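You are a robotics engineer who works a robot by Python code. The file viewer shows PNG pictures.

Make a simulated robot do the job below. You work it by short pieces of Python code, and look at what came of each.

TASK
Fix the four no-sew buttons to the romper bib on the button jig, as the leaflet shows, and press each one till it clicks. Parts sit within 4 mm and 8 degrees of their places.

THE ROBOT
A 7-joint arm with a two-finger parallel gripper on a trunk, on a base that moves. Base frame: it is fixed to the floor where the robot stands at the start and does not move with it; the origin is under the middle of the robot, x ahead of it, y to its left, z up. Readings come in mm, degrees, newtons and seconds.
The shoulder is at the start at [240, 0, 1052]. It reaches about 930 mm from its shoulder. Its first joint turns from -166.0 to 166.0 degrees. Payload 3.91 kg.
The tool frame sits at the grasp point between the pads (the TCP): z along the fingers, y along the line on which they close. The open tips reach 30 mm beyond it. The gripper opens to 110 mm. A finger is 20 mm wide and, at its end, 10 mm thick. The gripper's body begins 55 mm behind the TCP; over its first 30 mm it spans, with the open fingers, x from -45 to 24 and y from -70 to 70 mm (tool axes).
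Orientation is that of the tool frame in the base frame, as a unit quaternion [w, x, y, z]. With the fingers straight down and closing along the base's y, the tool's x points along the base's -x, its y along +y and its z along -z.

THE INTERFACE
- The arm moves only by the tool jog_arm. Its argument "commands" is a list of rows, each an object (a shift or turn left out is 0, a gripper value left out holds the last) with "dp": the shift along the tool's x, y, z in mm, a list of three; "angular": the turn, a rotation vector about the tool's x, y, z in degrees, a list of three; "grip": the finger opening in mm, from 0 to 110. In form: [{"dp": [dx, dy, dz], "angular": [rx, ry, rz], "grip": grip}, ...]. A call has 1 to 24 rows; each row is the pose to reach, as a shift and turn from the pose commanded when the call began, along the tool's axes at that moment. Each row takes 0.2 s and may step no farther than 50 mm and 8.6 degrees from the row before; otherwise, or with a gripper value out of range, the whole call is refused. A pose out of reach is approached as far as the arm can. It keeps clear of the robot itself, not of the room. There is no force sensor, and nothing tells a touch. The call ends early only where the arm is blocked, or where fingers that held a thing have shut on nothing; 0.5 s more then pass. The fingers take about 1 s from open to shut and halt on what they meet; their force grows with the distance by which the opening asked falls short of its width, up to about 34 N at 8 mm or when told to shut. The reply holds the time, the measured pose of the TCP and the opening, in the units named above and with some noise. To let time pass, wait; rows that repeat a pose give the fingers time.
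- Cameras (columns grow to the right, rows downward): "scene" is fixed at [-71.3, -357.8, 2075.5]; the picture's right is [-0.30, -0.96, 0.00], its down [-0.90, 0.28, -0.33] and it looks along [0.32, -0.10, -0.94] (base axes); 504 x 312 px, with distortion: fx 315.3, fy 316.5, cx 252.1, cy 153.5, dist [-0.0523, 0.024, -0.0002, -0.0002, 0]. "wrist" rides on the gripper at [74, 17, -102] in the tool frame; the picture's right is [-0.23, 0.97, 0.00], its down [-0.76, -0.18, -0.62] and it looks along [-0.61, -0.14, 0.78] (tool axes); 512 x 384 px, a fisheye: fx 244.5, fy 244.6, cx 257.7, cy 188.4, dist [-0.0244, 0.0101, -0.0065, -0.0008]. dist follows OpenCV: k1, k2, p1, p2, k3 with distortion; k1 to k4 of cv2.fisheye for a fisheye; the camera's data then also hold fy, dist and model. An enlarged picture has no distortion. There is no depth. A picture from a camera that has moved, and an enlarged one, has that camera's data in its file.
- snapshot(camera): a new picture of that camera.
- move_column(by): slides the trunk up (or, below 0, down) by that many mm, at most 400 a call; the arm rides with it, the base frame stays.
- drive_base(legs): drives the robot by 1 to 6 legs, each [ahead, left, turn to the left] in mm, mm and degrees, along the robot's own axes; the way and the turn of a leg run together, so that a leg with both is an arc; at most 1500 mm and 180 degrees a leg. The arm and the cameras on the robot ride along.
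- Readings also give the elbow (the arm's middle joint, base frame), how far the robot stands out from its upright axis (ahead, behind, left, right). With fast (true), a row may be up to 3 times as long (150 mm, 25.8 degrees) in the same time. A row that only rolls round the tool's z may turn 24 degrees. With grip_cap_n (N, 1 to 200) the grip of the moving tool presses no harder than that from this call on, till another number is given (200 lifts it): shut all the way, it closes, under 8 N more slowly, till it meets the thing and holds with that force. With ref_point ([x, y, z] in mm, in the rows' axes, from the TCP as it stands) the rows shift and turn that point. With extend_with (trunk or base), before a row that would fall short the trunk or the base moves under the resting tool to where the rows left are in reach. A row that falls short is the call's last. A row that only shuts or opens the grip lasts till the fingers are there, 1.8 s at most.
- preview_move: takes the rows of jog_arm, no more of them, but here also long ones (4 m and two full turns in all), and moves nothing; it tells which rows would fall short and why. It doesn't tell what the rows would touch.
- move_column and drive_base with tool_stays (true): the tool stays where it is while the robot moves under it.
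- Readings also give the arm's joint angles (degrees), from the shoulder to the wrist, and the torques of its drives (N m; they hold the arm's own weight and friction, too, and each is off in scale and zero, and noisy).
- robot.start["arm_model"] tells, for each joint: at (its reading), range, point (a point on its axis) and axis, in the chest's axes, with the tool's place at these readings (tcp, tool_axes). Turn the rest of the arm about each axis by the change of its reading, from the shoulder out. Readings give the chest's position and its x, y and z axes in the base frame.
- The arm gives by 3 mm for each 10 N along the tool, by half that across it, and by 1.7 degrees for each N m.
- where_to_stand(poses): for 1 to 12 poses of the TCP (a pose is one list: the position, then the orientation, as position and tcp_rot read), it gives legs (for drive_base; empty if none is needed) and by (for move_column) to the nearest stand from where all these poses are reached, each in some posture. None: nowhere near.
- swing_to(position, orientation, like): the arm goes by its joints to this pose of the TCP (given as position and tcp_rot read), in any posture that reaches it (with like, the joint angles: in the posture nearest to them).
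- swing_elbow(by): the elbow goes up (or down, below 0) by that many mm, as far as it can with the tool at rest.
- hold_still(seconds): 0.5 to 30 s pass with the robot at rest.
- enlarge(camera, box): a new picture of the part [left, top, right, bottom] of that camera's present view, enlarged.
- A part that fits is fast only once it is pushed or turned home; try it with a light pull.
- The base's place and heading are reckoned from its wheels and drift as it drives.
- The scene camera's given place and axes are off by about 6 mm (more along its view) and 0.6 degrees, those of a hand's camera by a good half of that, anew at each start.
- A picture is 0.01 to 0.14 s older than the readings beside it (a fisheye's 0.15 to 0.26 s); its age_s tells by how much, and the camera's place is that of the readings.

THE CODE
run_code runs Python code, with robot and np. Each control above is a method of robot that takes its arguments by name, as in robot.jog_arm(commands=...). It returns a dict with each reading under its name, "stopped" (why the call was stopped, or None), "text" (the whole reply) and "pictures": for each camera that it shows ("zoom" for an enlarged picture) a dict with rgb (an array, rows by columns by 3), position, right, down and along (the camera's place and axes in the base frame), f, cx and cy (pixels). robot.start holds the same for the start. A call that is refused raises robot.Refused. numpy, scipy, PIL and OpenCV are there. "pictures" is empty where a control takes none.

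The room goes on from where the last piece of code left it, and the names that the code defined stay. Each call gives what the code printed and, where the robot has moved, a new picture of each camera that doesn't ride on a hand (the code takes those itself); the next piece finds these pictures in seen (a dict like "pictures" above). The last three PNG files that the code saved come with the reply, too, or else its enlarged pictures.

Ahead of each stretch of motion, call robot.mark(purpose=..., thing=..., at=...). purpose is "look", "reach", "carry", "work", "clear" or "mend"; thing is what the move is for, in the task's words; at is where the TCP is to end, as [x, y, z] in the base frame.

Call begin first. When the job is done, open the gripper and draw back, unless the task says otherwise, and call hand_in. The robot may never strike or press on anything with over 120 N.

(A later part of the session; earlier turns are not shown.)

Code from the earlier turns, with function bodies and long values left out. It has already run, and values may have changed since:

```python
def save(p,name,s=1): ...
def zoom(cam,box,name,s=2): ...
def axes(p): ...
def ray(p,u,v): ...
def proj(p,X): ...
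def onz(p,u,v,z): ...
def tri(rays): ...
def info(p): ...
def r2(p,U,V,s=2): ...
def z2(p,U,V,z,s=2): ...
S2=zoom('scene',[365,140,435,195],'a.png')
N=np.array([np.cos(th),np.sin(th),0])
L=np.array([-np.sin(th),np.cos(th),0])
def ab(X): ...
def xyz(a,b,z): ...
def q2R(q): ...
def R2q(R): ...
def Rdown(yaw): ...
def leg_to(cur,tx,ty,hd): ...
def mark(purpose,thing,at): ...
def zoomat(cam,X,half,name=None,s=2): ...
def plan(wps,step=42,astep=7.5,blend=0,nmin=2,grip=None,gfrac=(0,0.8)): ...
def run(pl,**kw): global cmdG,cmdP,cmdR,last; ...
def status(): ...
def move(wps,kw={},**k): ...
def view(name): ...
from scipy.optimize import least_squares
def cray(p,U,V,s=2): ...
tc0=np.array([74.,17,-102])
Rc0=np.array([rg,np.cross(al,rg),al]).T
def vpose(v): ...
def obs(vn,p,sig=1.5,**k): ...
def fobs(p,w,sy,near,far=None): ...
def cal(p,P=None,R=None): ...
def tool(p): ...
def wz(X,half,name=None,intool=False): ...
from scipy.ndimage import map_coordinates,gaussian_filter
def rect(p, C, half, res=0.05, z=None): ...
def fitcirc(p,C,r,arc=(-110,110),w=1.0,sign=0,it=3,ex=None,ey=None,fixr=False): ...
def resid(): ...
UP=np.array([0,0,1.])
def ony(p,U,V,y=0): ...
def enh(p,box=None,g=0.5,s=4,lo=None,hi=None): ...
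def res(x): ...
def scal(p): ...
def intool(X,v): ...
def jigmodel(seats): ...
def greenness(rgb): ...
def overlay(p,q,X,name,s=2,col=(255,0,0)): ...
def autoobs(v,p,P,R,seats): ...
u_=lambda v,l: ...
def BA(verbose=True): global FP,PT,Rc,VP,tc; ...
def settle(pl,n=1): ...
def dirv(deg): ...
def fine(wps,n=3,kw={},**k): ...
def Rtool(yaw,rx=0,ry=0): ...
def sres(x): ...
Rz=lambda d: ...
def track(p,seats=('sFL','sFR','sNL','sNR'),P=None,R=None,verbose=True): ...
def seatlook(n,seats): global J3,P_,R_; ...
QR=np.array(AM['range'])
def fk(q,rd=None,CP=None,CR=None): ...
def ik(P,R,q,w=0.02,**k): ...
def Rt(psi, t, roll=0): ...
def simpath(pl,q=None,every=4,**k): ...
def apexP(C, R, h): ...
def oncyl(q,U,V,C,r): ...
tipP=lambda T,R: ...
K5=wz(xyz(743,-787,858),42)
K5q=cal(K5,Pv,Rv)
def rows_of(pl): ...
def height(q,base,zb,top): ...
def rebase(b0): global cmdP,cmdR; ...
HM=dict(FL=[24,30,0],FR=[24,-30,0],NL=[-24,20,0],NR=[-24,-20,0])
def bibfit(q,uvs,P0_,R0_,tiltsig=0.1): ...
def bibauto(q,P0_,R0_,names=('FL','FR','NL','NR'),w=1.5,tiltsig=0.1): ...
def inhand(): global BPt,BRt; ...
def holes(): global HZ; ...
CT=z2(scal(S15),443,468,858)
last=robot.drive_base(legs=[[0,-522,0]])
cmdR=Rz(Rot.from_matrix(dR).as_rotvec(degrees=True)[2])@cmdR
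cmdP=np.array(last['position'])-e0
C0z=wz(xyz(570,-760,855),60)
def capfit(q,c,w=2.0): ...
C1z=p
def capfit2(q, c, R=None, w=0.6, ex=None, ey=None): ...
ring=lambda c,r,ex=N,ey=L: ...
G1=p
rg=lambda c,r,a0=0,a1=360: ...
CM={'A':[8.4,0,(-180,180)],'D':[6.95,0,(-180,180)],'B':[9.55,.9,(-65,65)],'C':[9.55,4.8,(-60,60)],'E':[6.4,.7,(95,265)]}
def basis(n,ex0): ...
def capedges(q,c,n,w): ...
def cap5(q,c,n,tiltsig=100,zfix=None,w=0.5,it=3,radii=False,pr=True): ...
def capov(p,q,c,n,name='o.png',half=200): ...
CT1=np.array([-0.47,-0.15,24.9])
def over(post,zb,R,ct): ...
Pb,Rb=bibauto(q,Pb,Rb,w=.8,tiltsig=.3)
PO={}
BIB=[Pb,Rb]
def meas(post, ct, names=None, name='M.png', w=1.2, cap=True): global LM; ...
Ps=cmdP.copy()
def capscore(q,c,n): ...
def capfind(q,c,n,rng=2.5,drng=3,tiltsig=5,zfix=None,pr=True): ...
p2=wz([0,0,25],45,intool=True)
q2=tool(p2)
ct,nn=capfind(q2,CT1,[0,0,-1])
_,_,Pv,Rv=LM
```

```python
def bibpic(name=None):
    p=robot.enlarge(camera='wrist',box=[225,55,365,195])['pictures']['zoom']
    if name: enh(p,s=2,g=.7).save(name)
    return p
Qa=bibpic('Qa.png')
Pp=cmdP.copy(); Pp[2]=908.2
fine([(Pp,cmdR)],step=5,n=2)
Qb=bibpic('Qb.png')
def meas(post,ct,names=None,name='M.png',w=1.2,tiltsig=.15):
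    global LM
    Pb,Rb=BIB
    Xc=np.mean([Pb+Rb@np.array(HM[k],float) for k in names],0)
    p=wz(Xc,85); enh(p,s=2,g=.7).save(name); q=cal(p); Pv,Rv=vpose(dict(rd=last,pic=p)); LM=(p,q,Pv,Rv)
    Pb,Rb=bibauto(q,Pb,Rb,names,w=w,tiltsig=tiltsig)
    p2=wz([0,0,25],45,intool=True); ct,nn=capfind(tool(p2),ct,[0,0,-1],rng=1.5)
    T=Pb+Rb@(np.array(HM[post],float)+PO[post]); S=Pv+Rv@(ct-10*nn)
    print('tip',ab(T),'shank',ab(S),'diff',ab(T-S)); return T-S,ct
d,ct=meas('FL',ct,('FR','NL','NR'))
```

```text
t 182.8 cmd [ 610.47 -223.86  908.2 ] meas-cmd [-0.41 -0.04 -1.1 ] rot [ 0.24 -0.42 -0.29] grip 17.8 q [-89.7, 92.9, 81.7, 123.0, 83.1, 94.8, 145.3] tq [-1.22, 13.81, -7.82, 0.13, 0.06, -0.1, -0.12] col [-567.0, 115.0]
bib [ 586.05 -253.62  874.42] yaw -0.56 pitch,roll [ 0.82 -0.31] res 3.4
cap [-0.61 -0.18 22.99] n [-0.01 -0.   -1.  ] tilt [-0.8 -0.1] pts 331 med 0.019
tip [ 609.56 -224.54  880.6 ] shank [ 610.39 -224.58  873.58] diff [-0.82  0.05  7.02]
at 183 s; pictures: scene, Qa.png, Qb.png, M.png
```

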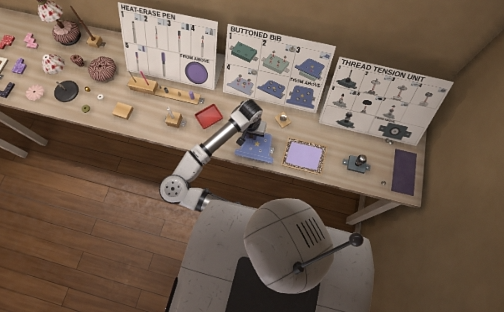

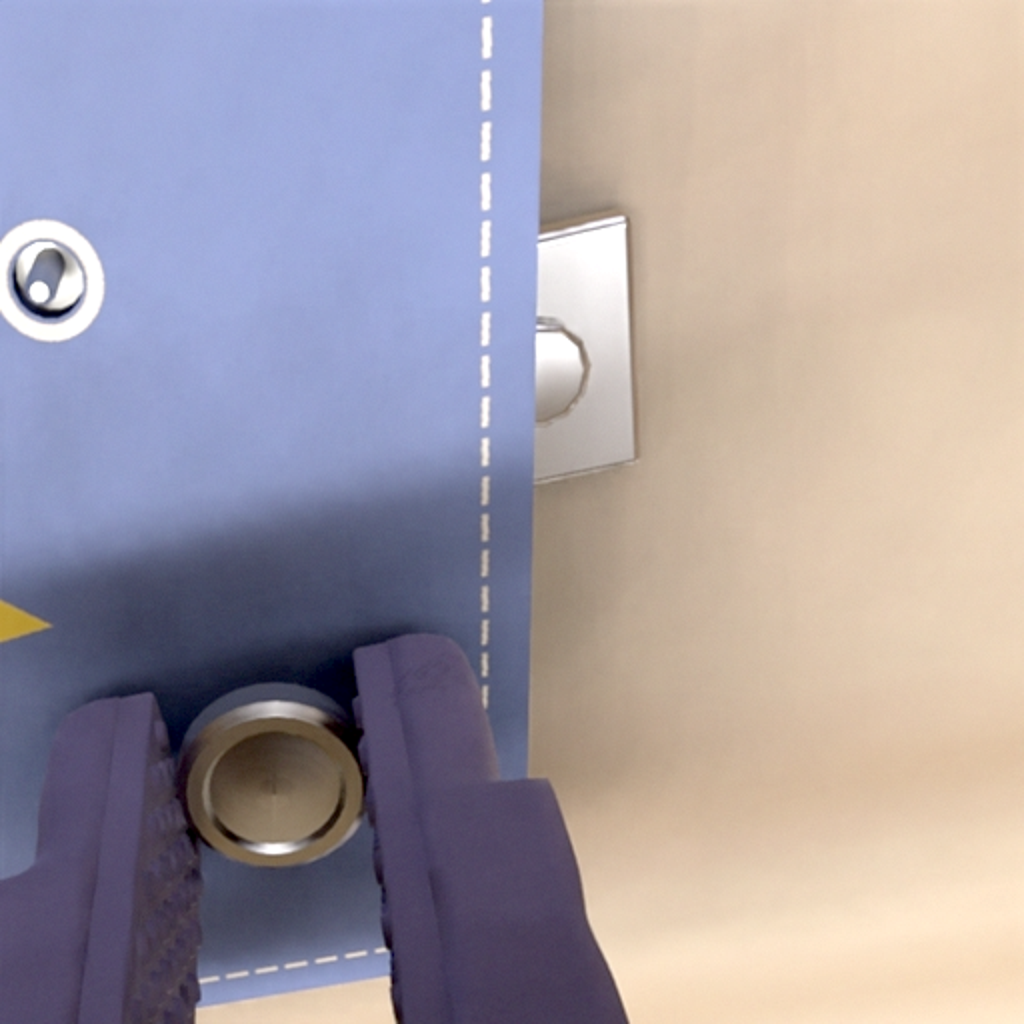

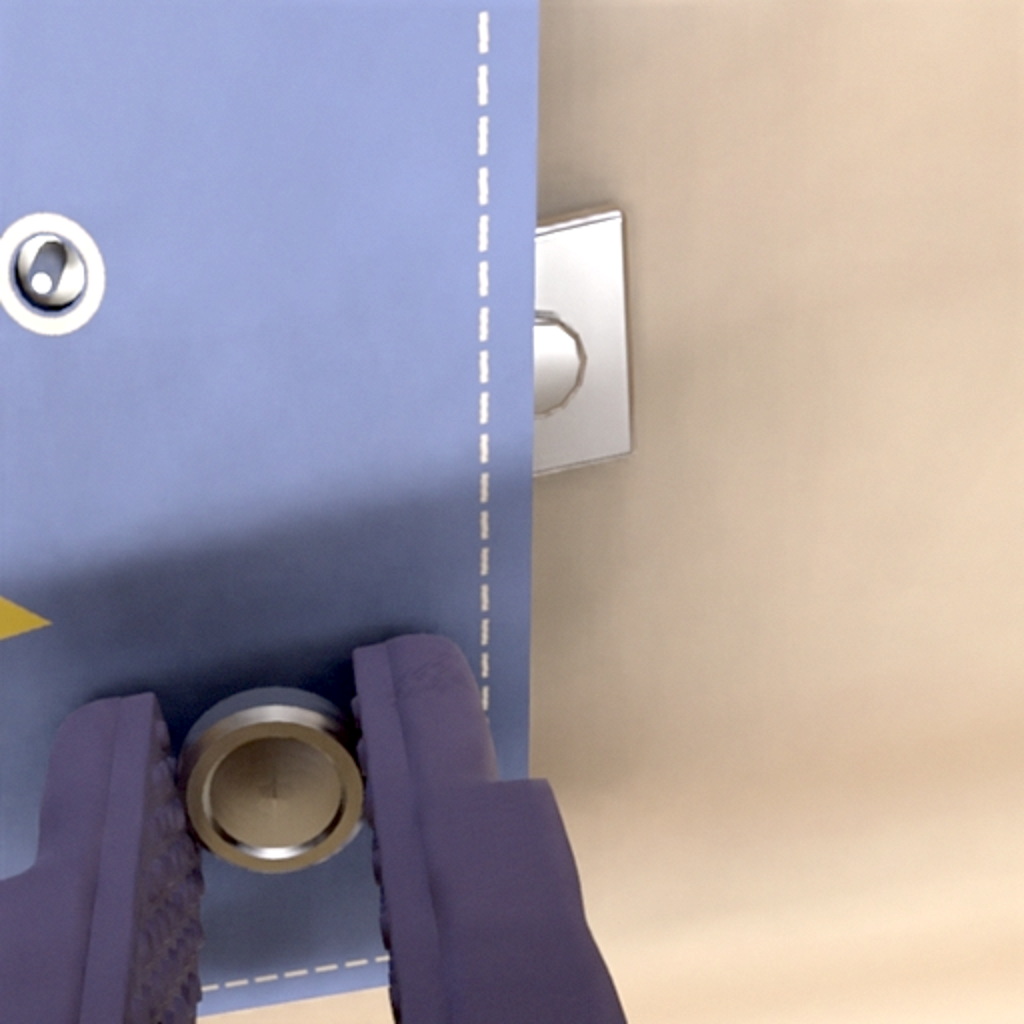

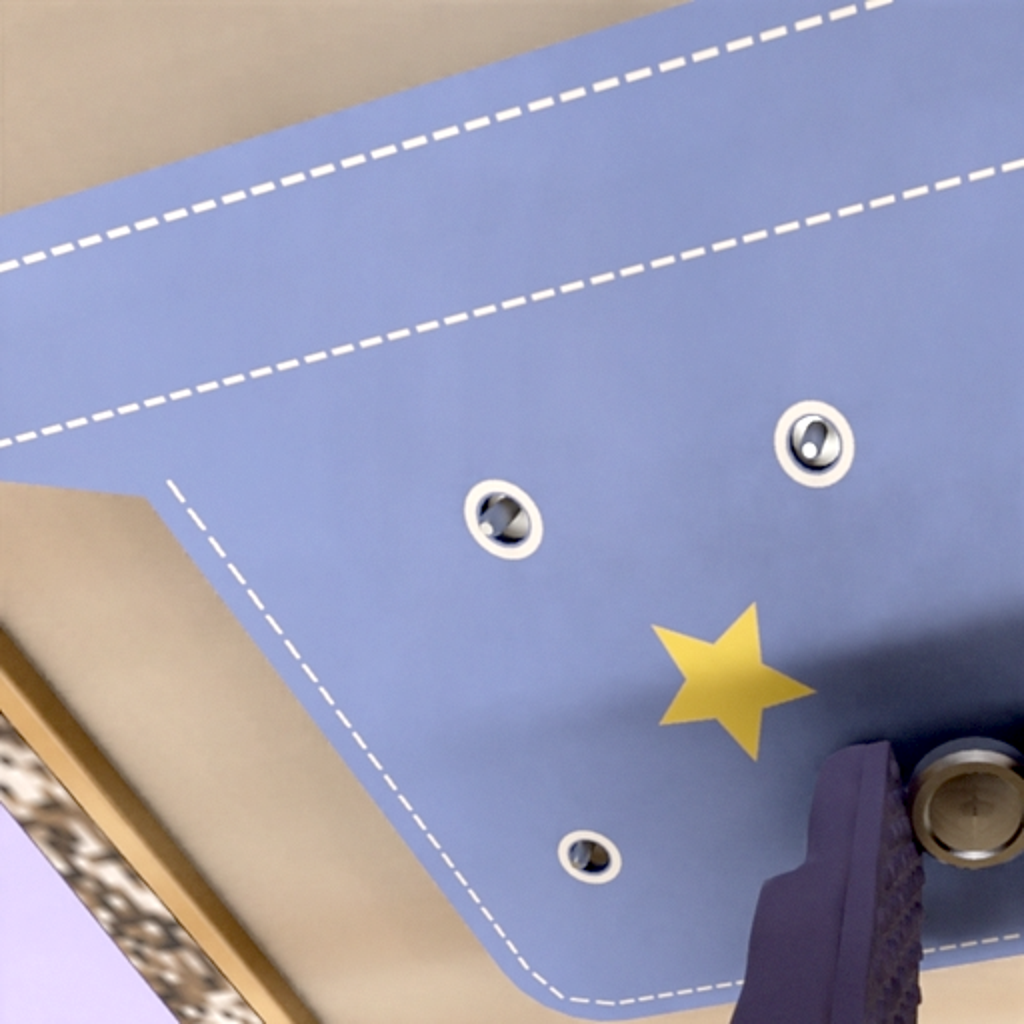

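```python
p,q,Pv,Rv=LM
Pb2,Rb2=bibauto(q,*BIB,('FR','NL','NR'),w=1.2,tiltsig=5)
for k in HM: print(k,ab(Pb2+Rb2@np.array(HM[k],float)))
print('cap top',ab(Pv+Rv@ct))
p=wz(Pb+Rb@np.array(HM['FR'],float)+3*UP,22); enh(p,s=2,g=.7).save('H1b.png')
```

```text
bib [ 586.2  -253.85  873.97] yaw -0.46 pitch,roll [ 2.21 -0.12] res 0.33
FL [ 610.43 -224.05  874.84]
FR [ 609.94 -284.04  874.96]
NL [ 562.38 -233.66  873.01]
NR [ 562.06 -273.66  873.09]
cap top [ 610.45 -224.55  883.58]
at 183 s; pictures: H1b.png
```

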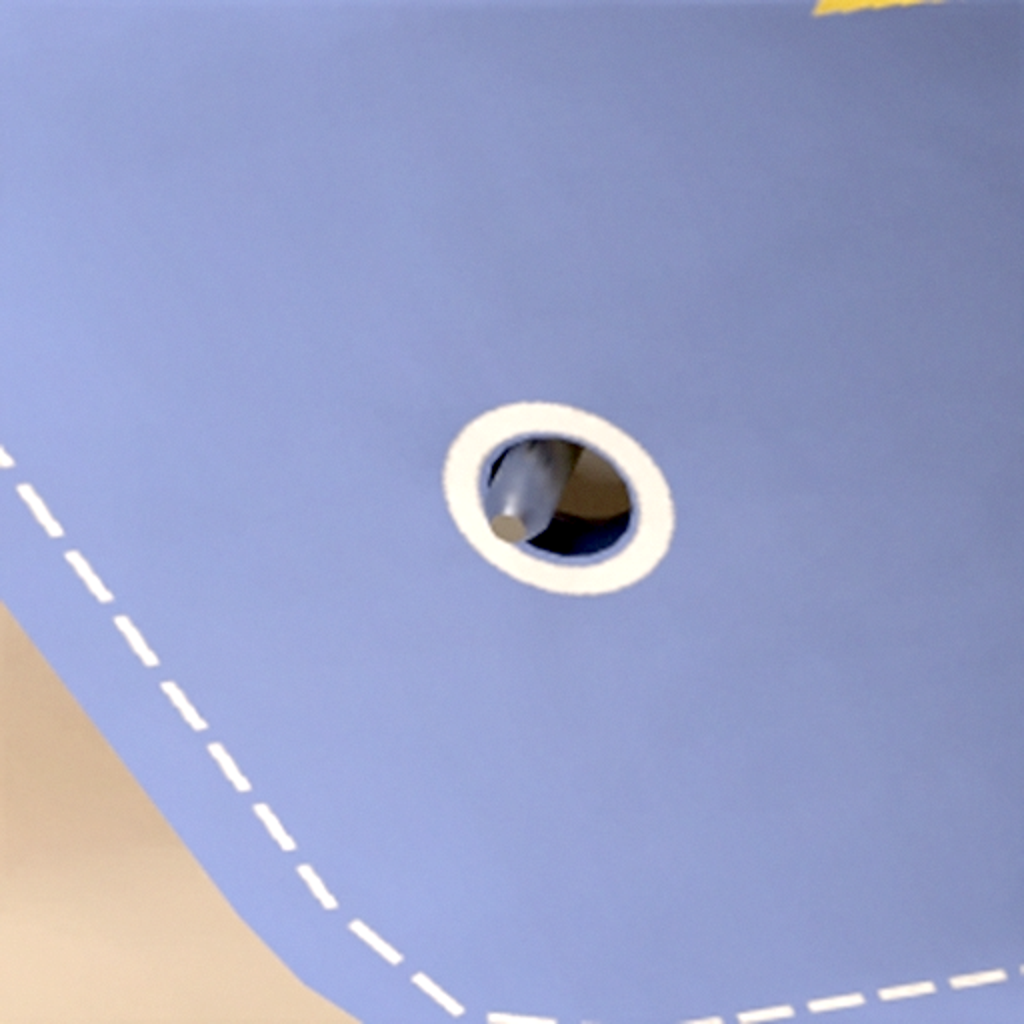

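```python
sp=robot.snapshot(camera='scene')['pictures']['scene']
for nm,X in [('S2',xyz(558,-783,858)),('S3',xyz(744,-787,858))]:
    u,v=proj(scal(sp),X)[0]; globals()[nm]=zoom('scene',[int(u-14),int(v-10),int(u+14),int(v+10)],nm+'.png')
print(ab(CT),QR)
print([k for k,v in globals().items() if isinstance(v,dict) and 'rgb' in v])
```

```text
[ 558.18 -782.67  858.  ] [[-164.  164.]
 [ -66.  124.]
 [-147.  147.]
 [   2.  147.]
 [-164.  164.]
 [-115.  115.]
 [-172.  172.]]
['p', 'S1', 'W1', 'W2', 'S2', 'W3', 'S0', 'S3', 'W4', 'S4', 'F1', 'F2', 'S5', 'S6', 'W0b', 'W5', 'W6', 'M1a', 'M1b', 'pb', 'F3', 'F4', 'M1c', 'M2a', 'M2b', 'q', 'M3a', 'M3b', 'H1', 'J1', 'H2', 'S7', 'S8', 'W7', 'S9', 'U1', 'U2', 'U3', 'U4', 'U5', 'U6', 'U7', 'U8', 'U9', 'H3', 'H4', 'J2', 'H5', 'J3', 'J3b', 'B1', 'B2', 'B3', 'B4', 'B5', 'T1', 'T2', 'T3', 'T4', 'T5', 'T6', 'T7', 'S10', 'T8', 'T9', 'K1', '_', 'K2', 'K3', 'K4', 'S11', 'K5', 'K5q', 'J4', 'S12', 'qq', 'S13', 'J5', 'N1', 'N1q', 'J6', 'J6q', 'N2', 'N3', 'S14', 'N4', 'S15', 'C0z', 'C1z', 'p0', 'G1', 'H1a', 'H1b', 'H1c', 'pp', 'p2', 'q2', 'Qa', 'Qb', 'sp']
at 183 s; pictures: S2.png, S3.png
```

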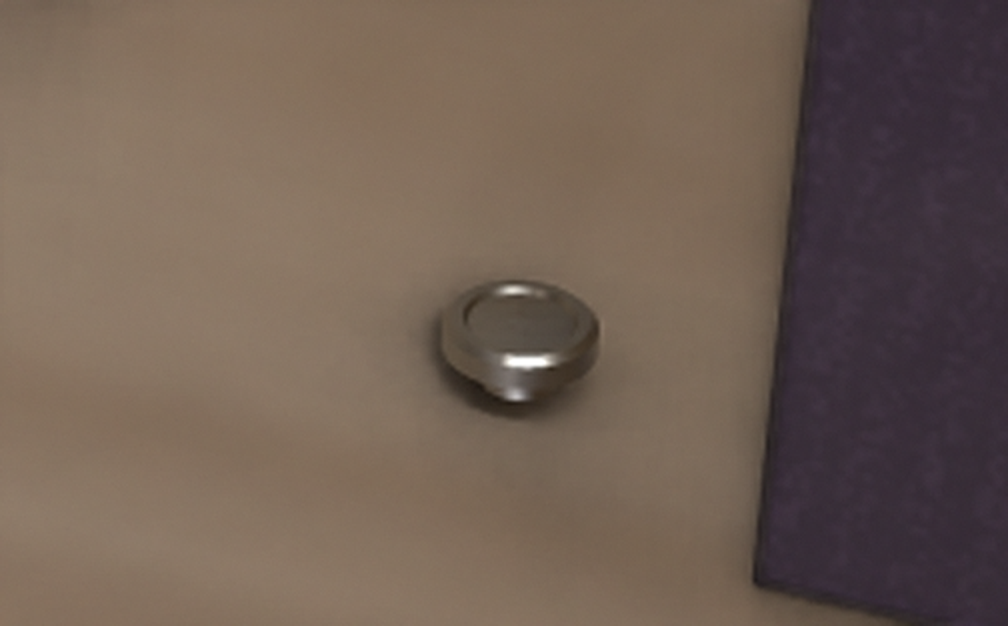

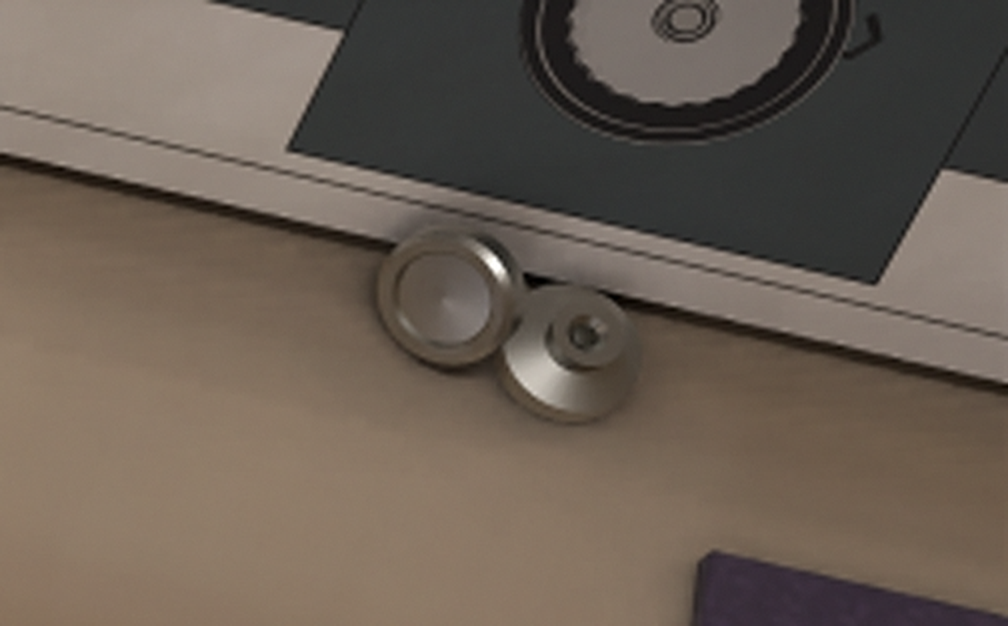

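```python
enh(C0z,s=2,g=.7).save('a.png'); enh(K5,s=2,g=.7).save('b.png')
q=scal(S2); c=z2(q,521,318,859.8); print(ab(c))
best=max(((capscore(q,c+xyz(da,db,0),np.cos(np.radians(t))*UP+np.sin(np.radians(t))*dirv(az)),t,az,da,db) for t in range(30,52,3) for az in range(-20,31,4) for da in np.arange(-1,1.1,.33) for db in np.arange(-1,1.1,.33)))
print(best); _,t,az,da,db=best; n2=np.cos(np.radians(t))*UP+np.sin(np.radians(t))*dirv(az); c2=c+xyz(da,db,0)
capov(S2,q,c2,n2,half=120)
```

```text
[ 559.29 -781.99  859.8 ]
(np.float64(3.344203865371326), 33, 24, np.float64(-0.33999999999999986), np.float64(-0.6699999999999999))
at 183 s; pictures: a.png, b.png, o.png
```

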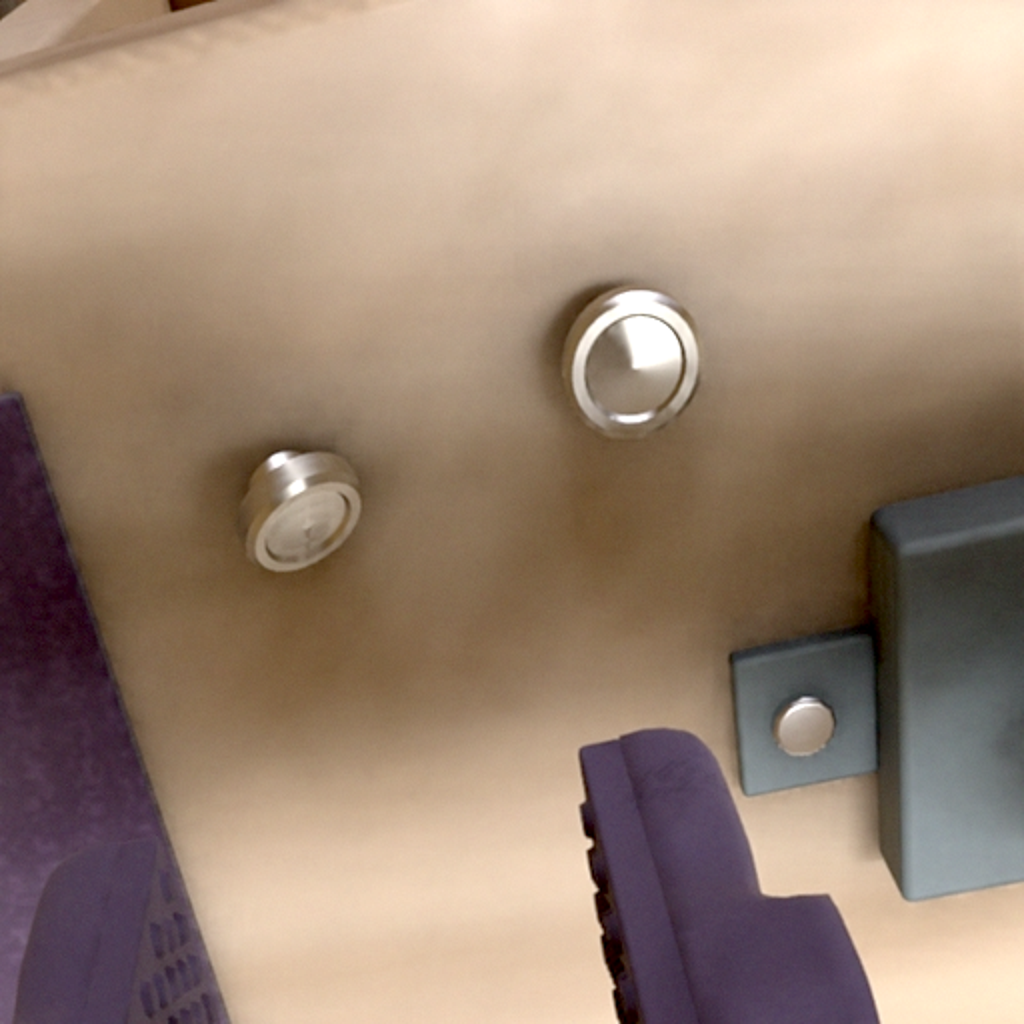

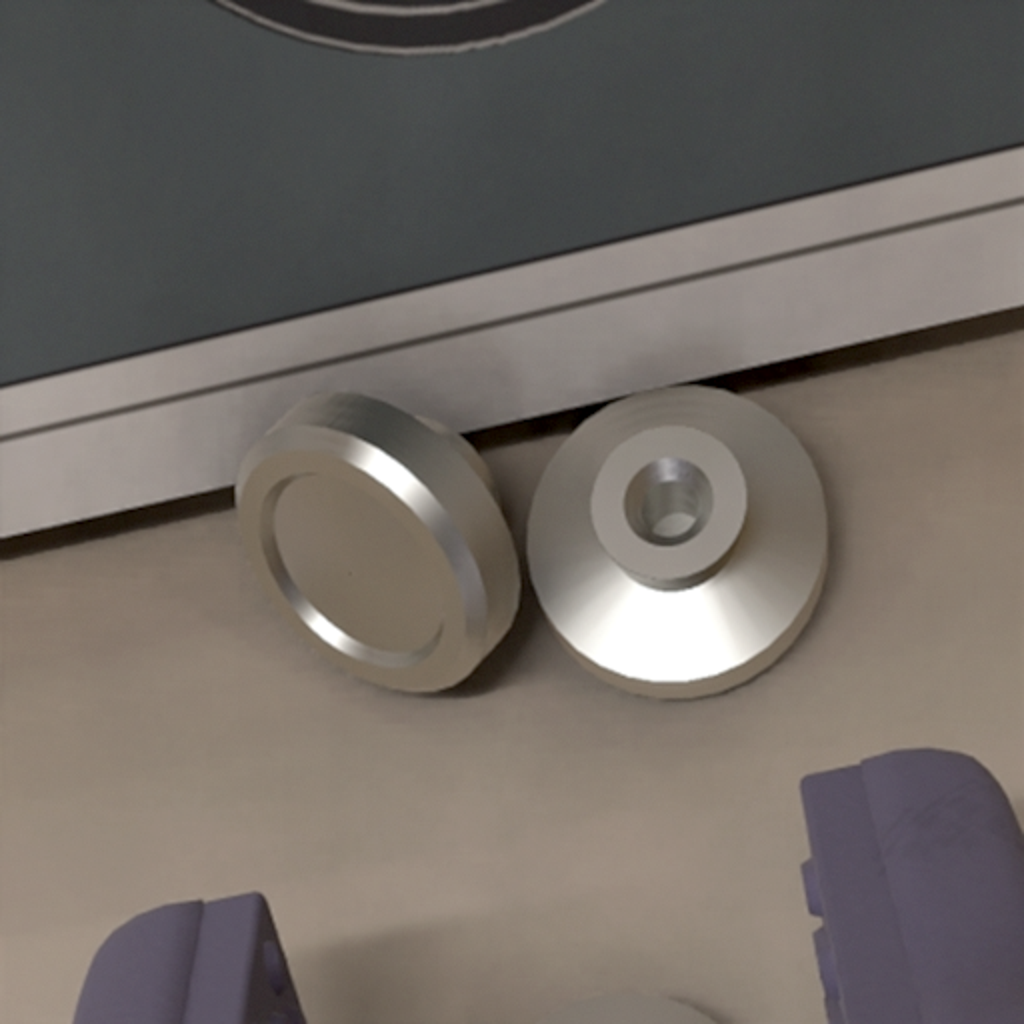

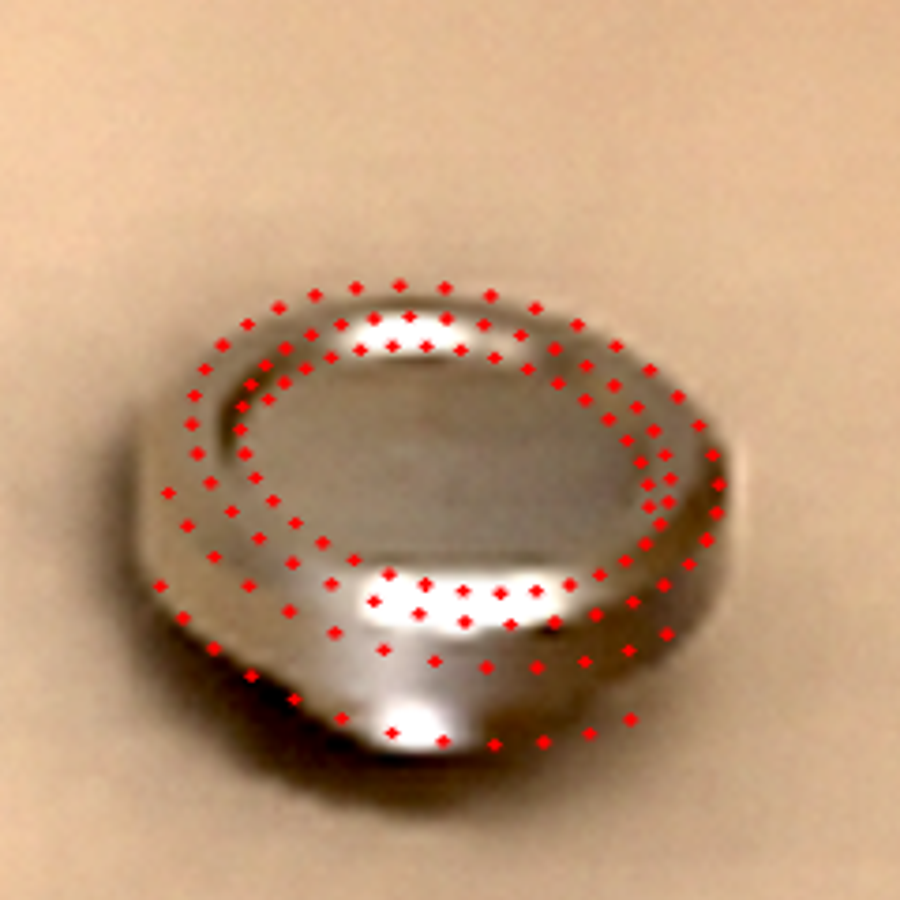

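```python
def calp(p):
    R2=axes(p)@Rc0.T; P2=np.array(p['position'])-R2@tc0; return cal(p,P2,R2)
nv=lambda t,az: np.cos(np.radians(t))*UP+np.sin(np.radians(t))*dirv(az)
taz=lambda n:(round(float(np.degrees(np.arccos(n[2]))),1),round(float(np.degrees(np.arctan2(n@L,n@N))),1))
def capman(q,pts,c,n,zsig=0.5):
    # pts: {ring:[(U,V),..]} in 2x pixels
    o=np.array(q['position']); t0,a0=taz(n); z0=c[2]
    def res(x):
        nn=nv(x[3],x[4]); out=[]
        for nm,l in pts.items():
            r,dz=(CM[nm][:2] if nm in CM else nm); C=x[:3]-dz*nn
            for U,V in l:
                d=r2(q,U,V)[1]; out.append(np.linalg.norm(o+d*((C-o)@nn)/(d@nn)-C)-r)
        return np.r_[np.array(out)/.15,(x[2]-z0)/zsig]
    s=least_squares(res,np.r_[c,t0,a0]); print(ab(s.x[:3]),s.x[3:],abs(s.fun).max()); return s.x[:3],nv(*s.x[3:])
q=calp(C0z)
c2,n2=capman(q,{'A':[(255,547),(279,572),(320,561),(352,530),(361,502),(335,483),(295,494),(267,518)]},z2(q,308,527,860),nv(43,0))
c2,n2=cap5(q,c2,n2,w=.4); print(ab(c2),taz(n2)); capov(C0z,q,c2,n2,half=90)
q=K5q
c3,n3=capman(q,{'A':[(240,505),(262,455),(310,442),(380,480),(440,545),(467,625),(445,685),(400,689),(320,650),(265,585)]},z2(q,355,565,860),nv(43,135))
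c3,n3=cap5(q,c3,n3,w=.4); print(ab(c3),taz(n3)); capov(K5,q,c3,n3,'o2.png',half=200)
```

```text
[ 553.51 -783.67  859.95] [41.54 29.44] 0.8385027911201348
cap [  67.12 -957.64  857.52] n [ 0.67 -0.02  0.74] tilt [-0.4  0.1] pts 146 med 0.03
[ 554.18 -783.88  857.52] (41.9, 29.2)
[ 742.93 -777.35  860.57] [ 60.86 135.52] 2.5575283934681536
cap [  232.76 -1049.98   858.48] n [-0.25  0.83  0.49] tilt [ 1.1 -1.7] pts 220 med 0.021
[ 743.69 -776.89  858.48] (60.6, 137.8)
at 183 s; pictures: o.png, o2.png
```

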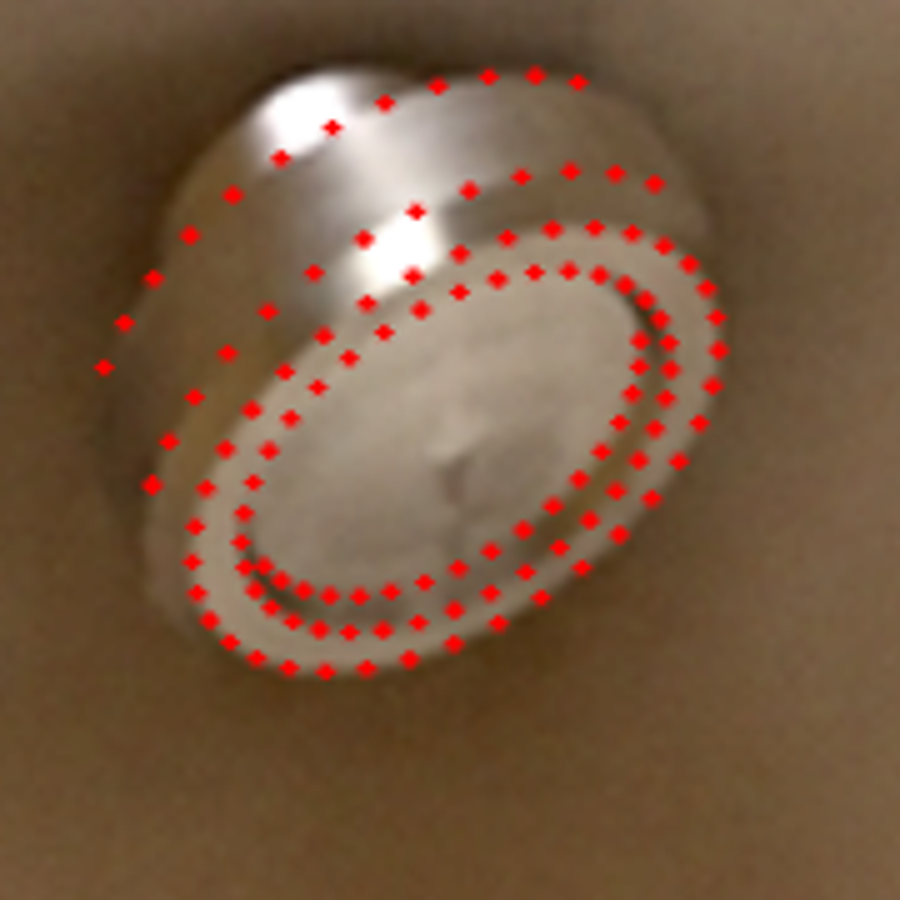

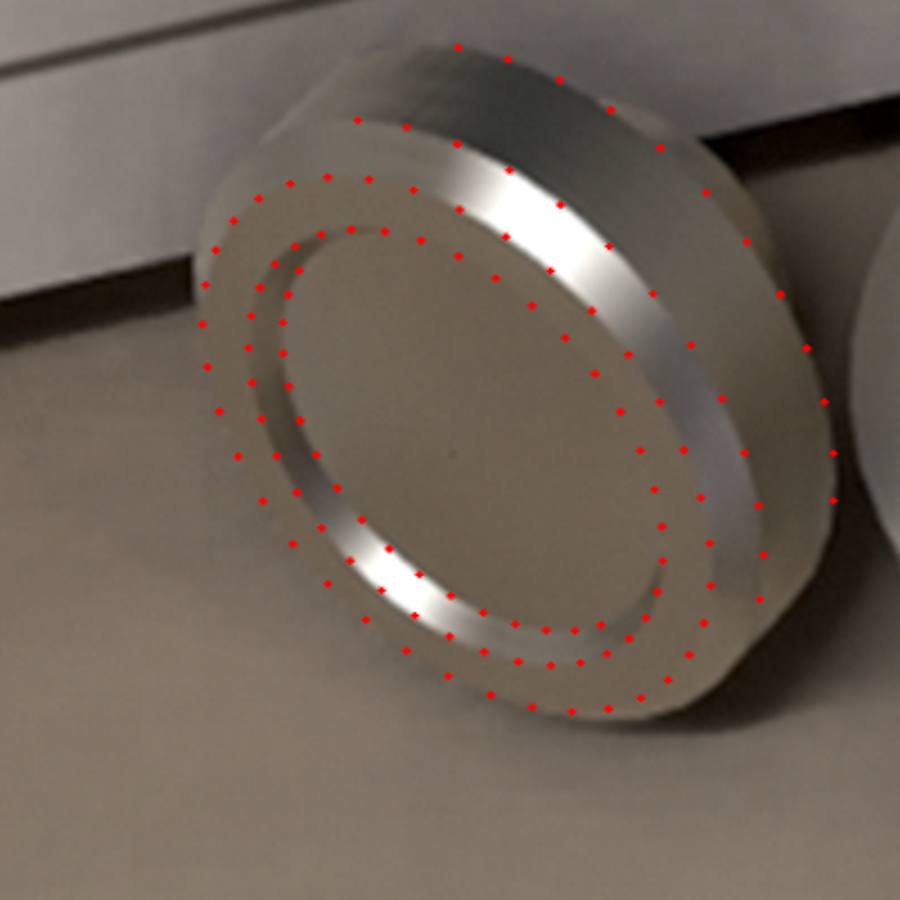

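```python
CH=9.0
Pd=cmdP+xyz(0,-.4,0); Pd[2]=903.8
mark('work','first button cap',Pd)
fine([(Pd,cmdR)],step=4,n=1)
d,ct=meas('FL',ct,('FR','NL','NR'),tiltsig=5)
```

```text
t 183.7 cmd [ 610.47 -224.26  903.8 ] meas-cmd [-2.34 -0.69  1.4 ] rot [ 0.1  -0.5  -0.29] grip 17.8 q [-89.8, 92.6, 82.1, 123.3, 83.7, 94.5, 145.2] tq [-1.62, 12.64, -6.38, 0.85, -0.32, 0.25, -0.06] col [-567.0, 115.0]
  doubtful NL 4.935729815252785 0.24841898636455984
bib [ 584.21 -252.28  878.75] yaw -1.96 pitch,roll [-2.22  3.87] res 0.97
cap [-0.6  -0.18 22.97] n [-0.01 -0.   -1.  ] tilt [-0.8 -0.1] pts 329 med 0.02
tip [ 608.78 -224.3   885.8 ] shank [ 608.92 -224.79  871.9 ] diff [-0.13  0.5  13.9 ]
at 184 s; pictures: scene, M.png
```

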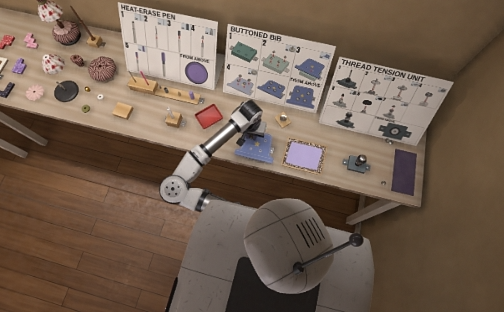

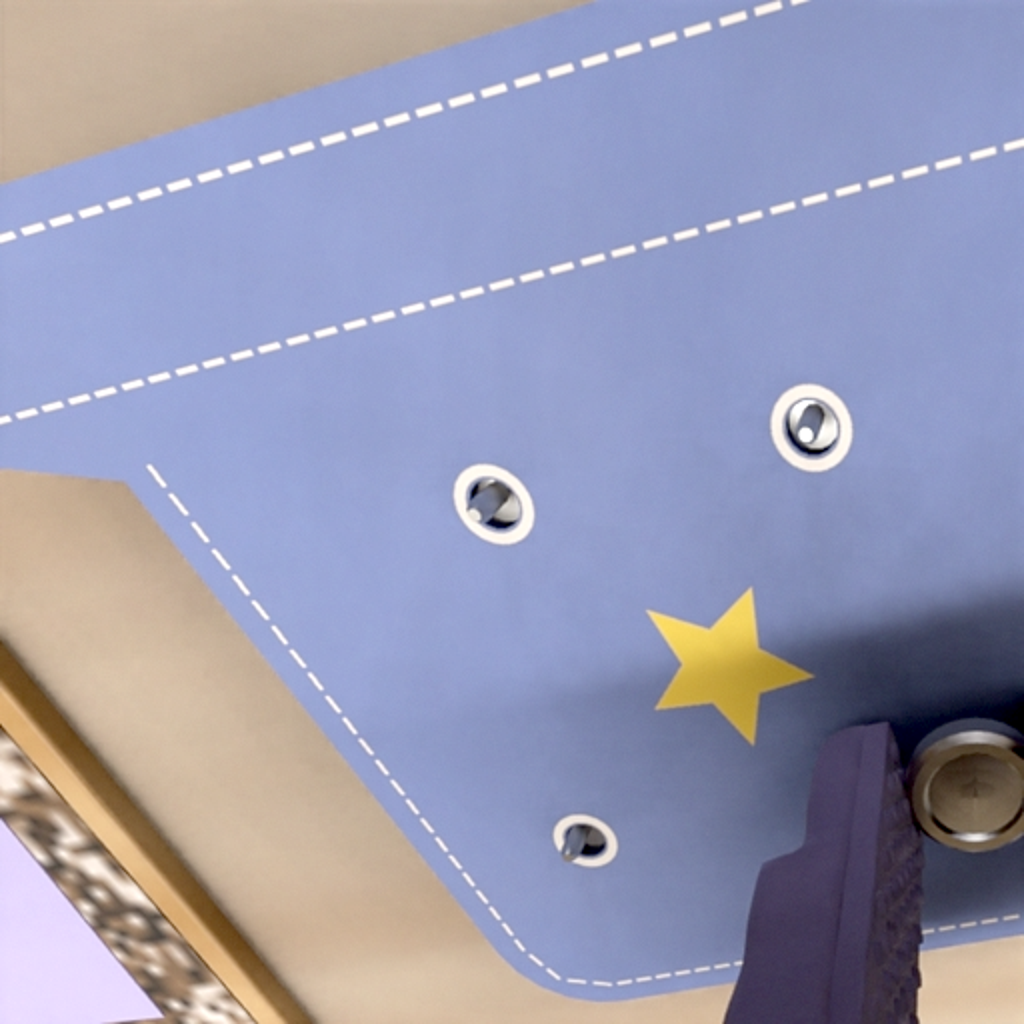

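```python
p,q,Pv,Rv=LM
Pb2,Rb2=bibfit(q,dict(FR=(585,840),NL=(811,427),NR=(494,504)),*BIB,0.3)
Pb2,Rb2=bibauto(q,Pb2,Rb2,('FR','NL','NR'),w=.8,tiltsig=5)
for k in HM: print(k,ab(Pb2+Rb2@np.array(HM[k],float)))
print('cap top',ab(Pv+Rv@ct))
for k,uv in dict(FR=(566,855),NL=(806,435),NR=(474,515)).items(): print(k,ab(z2(q,*uv,Pb2[2]+6)))
```

```text
bib [ 584.76 -254.16  872.94] yaw -0.58 pitch,roll [ 0.32 -0.27] res 0.28
bib [ 584.81 -254.11  873.27] yaw -0.61 pitch,roll [ 0.19 -0.01] res 0.06
FL [ 609.13 -224.37  873.35]
FR [ 608.48 -284.37  873.36]
NL [ 561.02 -233.85  873.19]
NR [ 560.59 -273.85  873.2 ]
cap top [ 608.96 -224.79  881.9 ]
FR [ 606.76 -284.86  879.27]
NL [ 560.22 -233.57  879.27]
NR [ 559.84 -273.75  879.27]
at 184 s; pictures: none, as the robot has not moved
```

```python
BIB=[xyz(586,-254,872.8),Rb2]
mark('clear','first button cap',cmdP+40*UP)
run([(cmdP,cmdR,30.)])
c2=xyz(553.7,-783.7,860.3); u2=dirv(29); R=Rdown(-61)
Ph=c2+28*u2; Ph[2]=900
pl0=plan([(cmdP+45*UP,cmdR),(xyz(598,-300,972),Rdown(-8)),(xyz(565,-690,990),Rdown(-52)),(Ph+40*UP,R),(Ph,R)],blend=22)
simpath(pl0)
run(pl0[:2])
mark('mend','second button cap',Ph)
run(settle(pl0[2:],2))
p=wz(c2,55); enh(p,s=2,g=.7).save('C2.png'); C2=p
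```

```text
t 184.5 cmd [ 610.47 -224.26  903.8 ] meas-cmd [-1.72 -0.55 -1.4 ] rot [ 0.3  -0.2  -0.29] grip 30.1 q [-89.7, 92.6, 82.3, 123.1, 83.5, 94.7, 145.2] tq [-0.23, 13.02, -7.17, -0.7, 0.04, -0.16, -0.03] col [-567.0, 115.0]
0 [-89.  94.  81. 122.  82.  96. 145.] 0.0 elbow [ 296.  -51. 1079.]
4 [-79. 100.  72. 129.  71.  97. 138.] 0.0 elbow [ 358.  -70. 1121.]
8 [-54. 105.  73. 130.  68.  93. 131.] 0.0 elbow [ 486. -153. 1153.]
12 [-25. 108.  78. 118.  68.  92. 132.] 0.0 elbow [ 576. -301. 1171.]
16 [ -6. 102.  90. 106.  78.  87. 141.] 0.0 elbow [ 605. -409. 1127.]
17 [ -6. 101.  91. 106.  79.  86. 141.] 0.0 elbow [ 606. -410. 1122.]
t 185.5 cmd [ 609.41 -230.71  939.72] meas-cmd [-0.96  0.22 -0.02] rot [ 0.3  -0.2  -0.29] grip 30.1 q [-89.0, 95.3, 77.8, 122.6, 78.9, 96.9, 144.2] tq [-1.09, 13.12, -7.55, -0.62, 0.02, -0.03, -0.03] col [-567.0, 115.0]
t 189.1 cmd [ 578.19 -770.13  900.  ] meas-cmd [-0.38 -0.3   2.  ] rot [-0.09 -0.24 -0.14] grip 30.1 q [-6.2, 100.9, 90.3, 106.2, 79.8, 86.6, 140.4] tq [-1.25, 15.32, -9.15, -0.25, 0.05, -0.15, -0.15] col [-567.0, 115.0]
at 189 s; pictures: scene, C2.png
```

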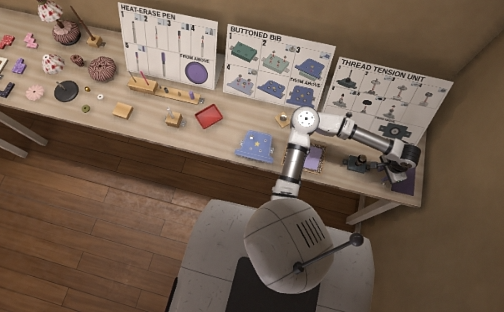

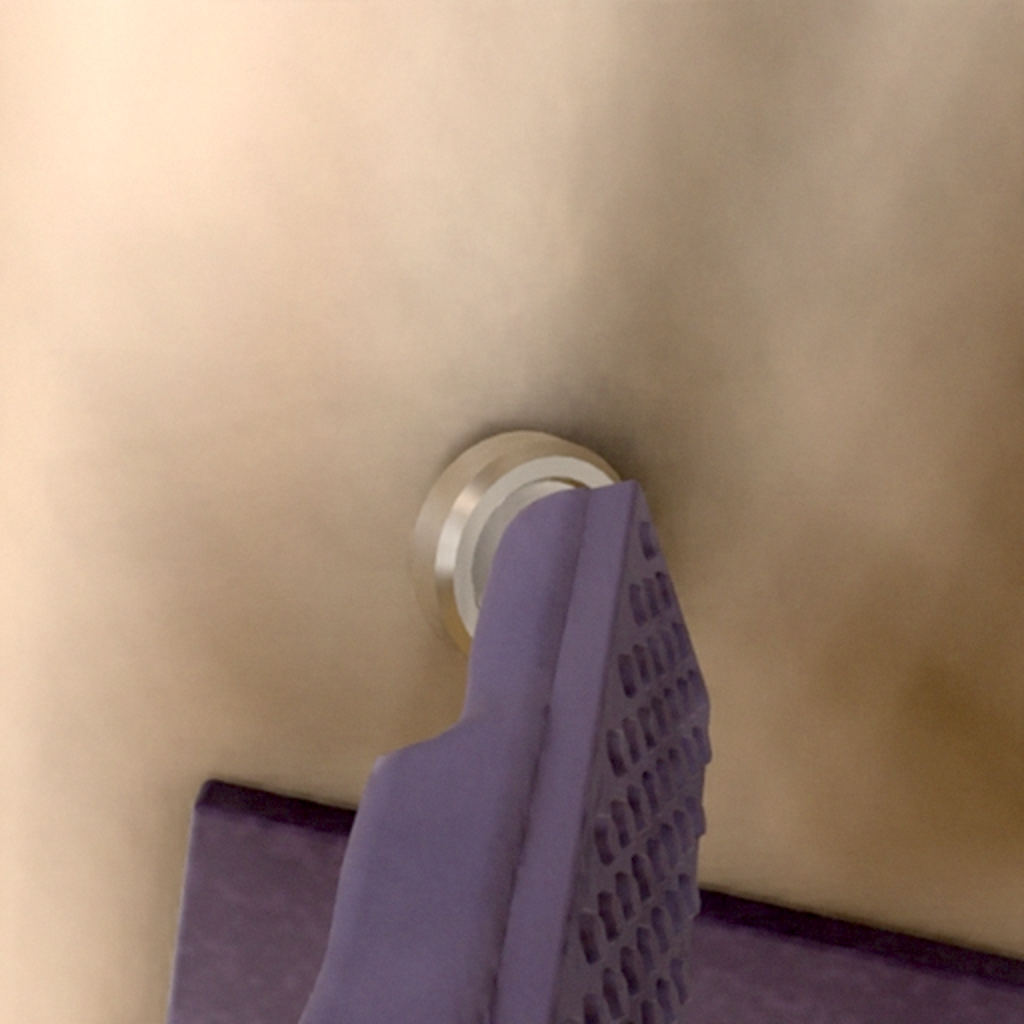

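```python
q=cal(C2); c2b,n2b=capfind(q,c2,n2,rng=2,tiltsig=1); print(ab(c2b),taz(n2b)); capov(C2,q,c2b,n2b)
Pv,Rv=vpose(dict(rd=last,pic=C2)); print(Rv.T@(c2b-Pv),ab(Pv))
zoom('scene',[232,125,282,168],'S.png')
```

```text
cap [  65.63 -960.11  857.9 ] n [ 0.67 -0.02  0.75] tilt [0.2 0. ] pts 141 med 0.02
[ 554.19 -786.76  857.9 ] (41.7, 29.4)
[ -2.6  -28.05  43.56] [ 577.24 -770.74  901.52]
at 189 s; pictures: o.png, S.png
```

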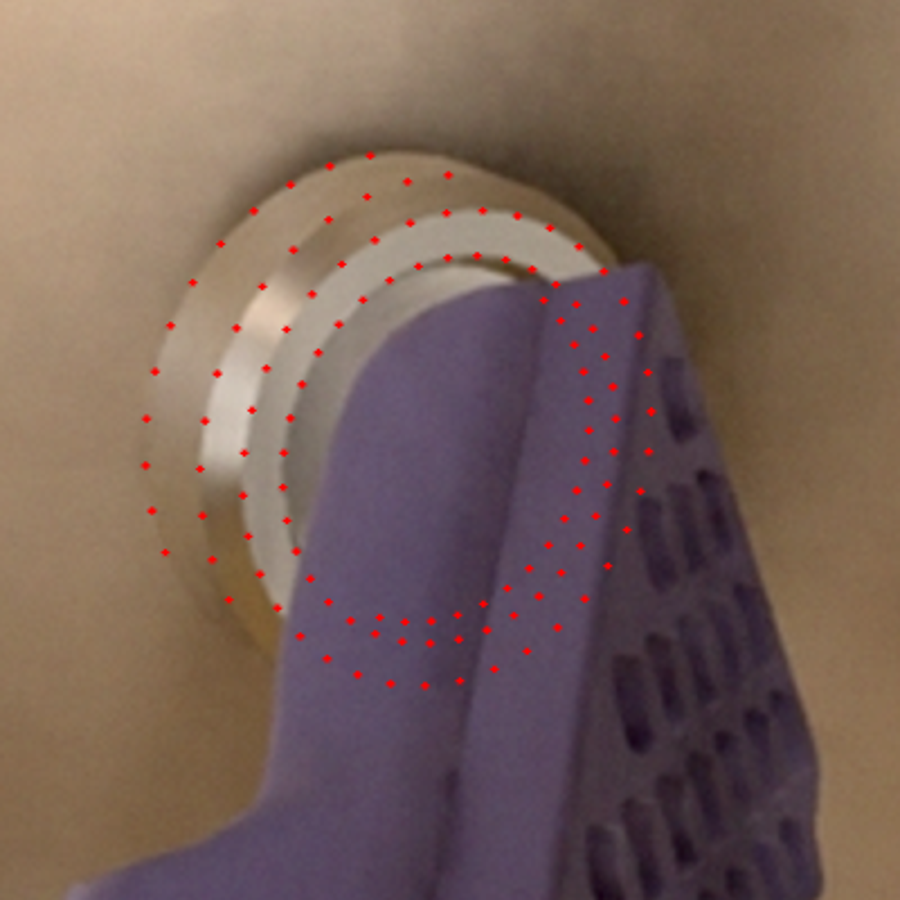

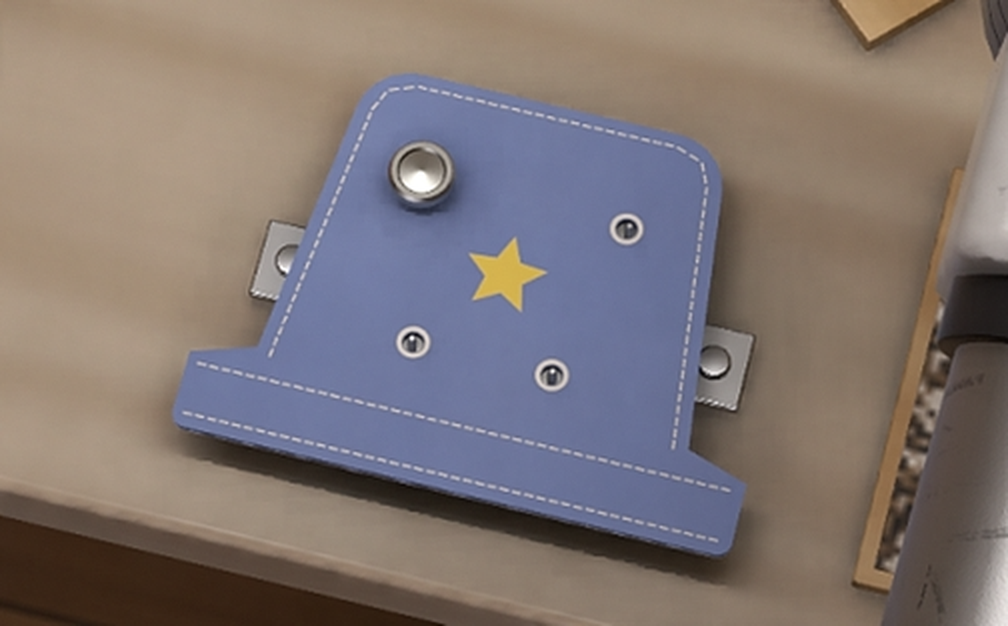

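```python
for pp in (C0z,C1z):
    qq=calp(pp); c,n=capfind(qq,xyz(543.2,-736.5,859),UP,tiltsig=1); print(ab(c),taz(n))
qq=calp(G1); c,n=capfind(qq,xyz(545,-736.5,859),UP,tiltsig=1); print(ab(c),taz(n))
# upside-down cap 4 in K5: rim ring (dz 4.78 above bench) and shank end
qq=K5q
for z in (853,854,855,856):
    c=z2(qq,678,532,z); print(z,fitcirc(qq,c,9.59,arc=(-180,180),w=.6)[1:],ab(c))
c=z2(qq,678,532,854); c,r,e=fitcirc(qq,c,9.59,arc=(-180,180),w=.6); print(ab(c))
for h in (3.5,4,4.5,5,5.5):
    s_=z2(qq,669,502,854+h); s_,r,e=fitcirc(qq,s_,4.8,arc=(-180,180),w=.5); print(h,ab(s_-c),r,e)
```

```text
cap [  83.62 -910.2   857.44] n [-0. -0.  1.] tilt [-0.   0.1] pts 261 med 0.02
[ 543.67 -734.76  857.44] (0.1, -69.0)
cap [  83.12 -911.43  859.03] n [0. 0. 1.] tilt [-0.1 -0.1] pts 273 med 0.02
[ 543.89 -736.07  859.03] (0.1, 52.5)
cap [  83.25 -912.29  858.81] n [ 0. -0.  1.] tilt [-0.1  0. ] pts 356 med 0.019
[ 544.45 -736.74  858.81] (0.1, -6.0)
853 (np.float64(9.607616226419765), 0.01335365584473358) [ 743.69 -797.44  853.  ]
854 (np.float64(9.548953138124336), 0.013358363763620318) [ 743.3  -797.45  854.  ]
855 (np.float64(9.49055934251533), 0.013436093589778153) [ 742.92 -797.47  855.  ]
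856 (np.float64(9.432082674624963), 0.013439685246435573) [ 742.53 -797.48  856.  ]
[ 743.3  -797.25  854.  ]
3.5 [0.67 0.02 3.5 ] 4.850045702539158 0.013414534750727292
4 [0.48 0.01 4.  ] 4.83489804623671 0.013452748776344947
4.5 [0.28 0.01 4.5 ] 4.819966992404351 0.013445650002049447
5 [ 0.08 -0.    5.  ] 4.804777884931084 0.013477257978377288
5.5 [-0.12 -0.01  5.5 ] 4.789482812606949 0.013435211060996544
at 189 s; pictures: none, as the robot has not moved
```

```python
Pa=cmdP+cmdR@np.array([-2.2,-2,0]); Pa[2]=891.3
Pe=Pa-33*u2
fine([(Pa,cmdR),(Pe,cmdR)],step=7,n=3)
p=wz([0,0,33],55,intool=True); enh(p,s=2,g=.7).save('C2.png'); C2=p
```

```text
t 191.6 cmd [ 548.64 -789.02  891.3 ] meas-cmd [-2.58 -1.38  1.4 ] rot [-0.09 -0.24 -0.14] grip 30.1 q [-2.4, 101.3, 91.6, 107.4, 80.0, 85.0, 135.7] tq [-0.97, 15.07, -8.61, -0.51, 0.02, -0.09, -0.01] col [-567.0, 115.0]
at 192 s; pictures: scene, C2.png
```

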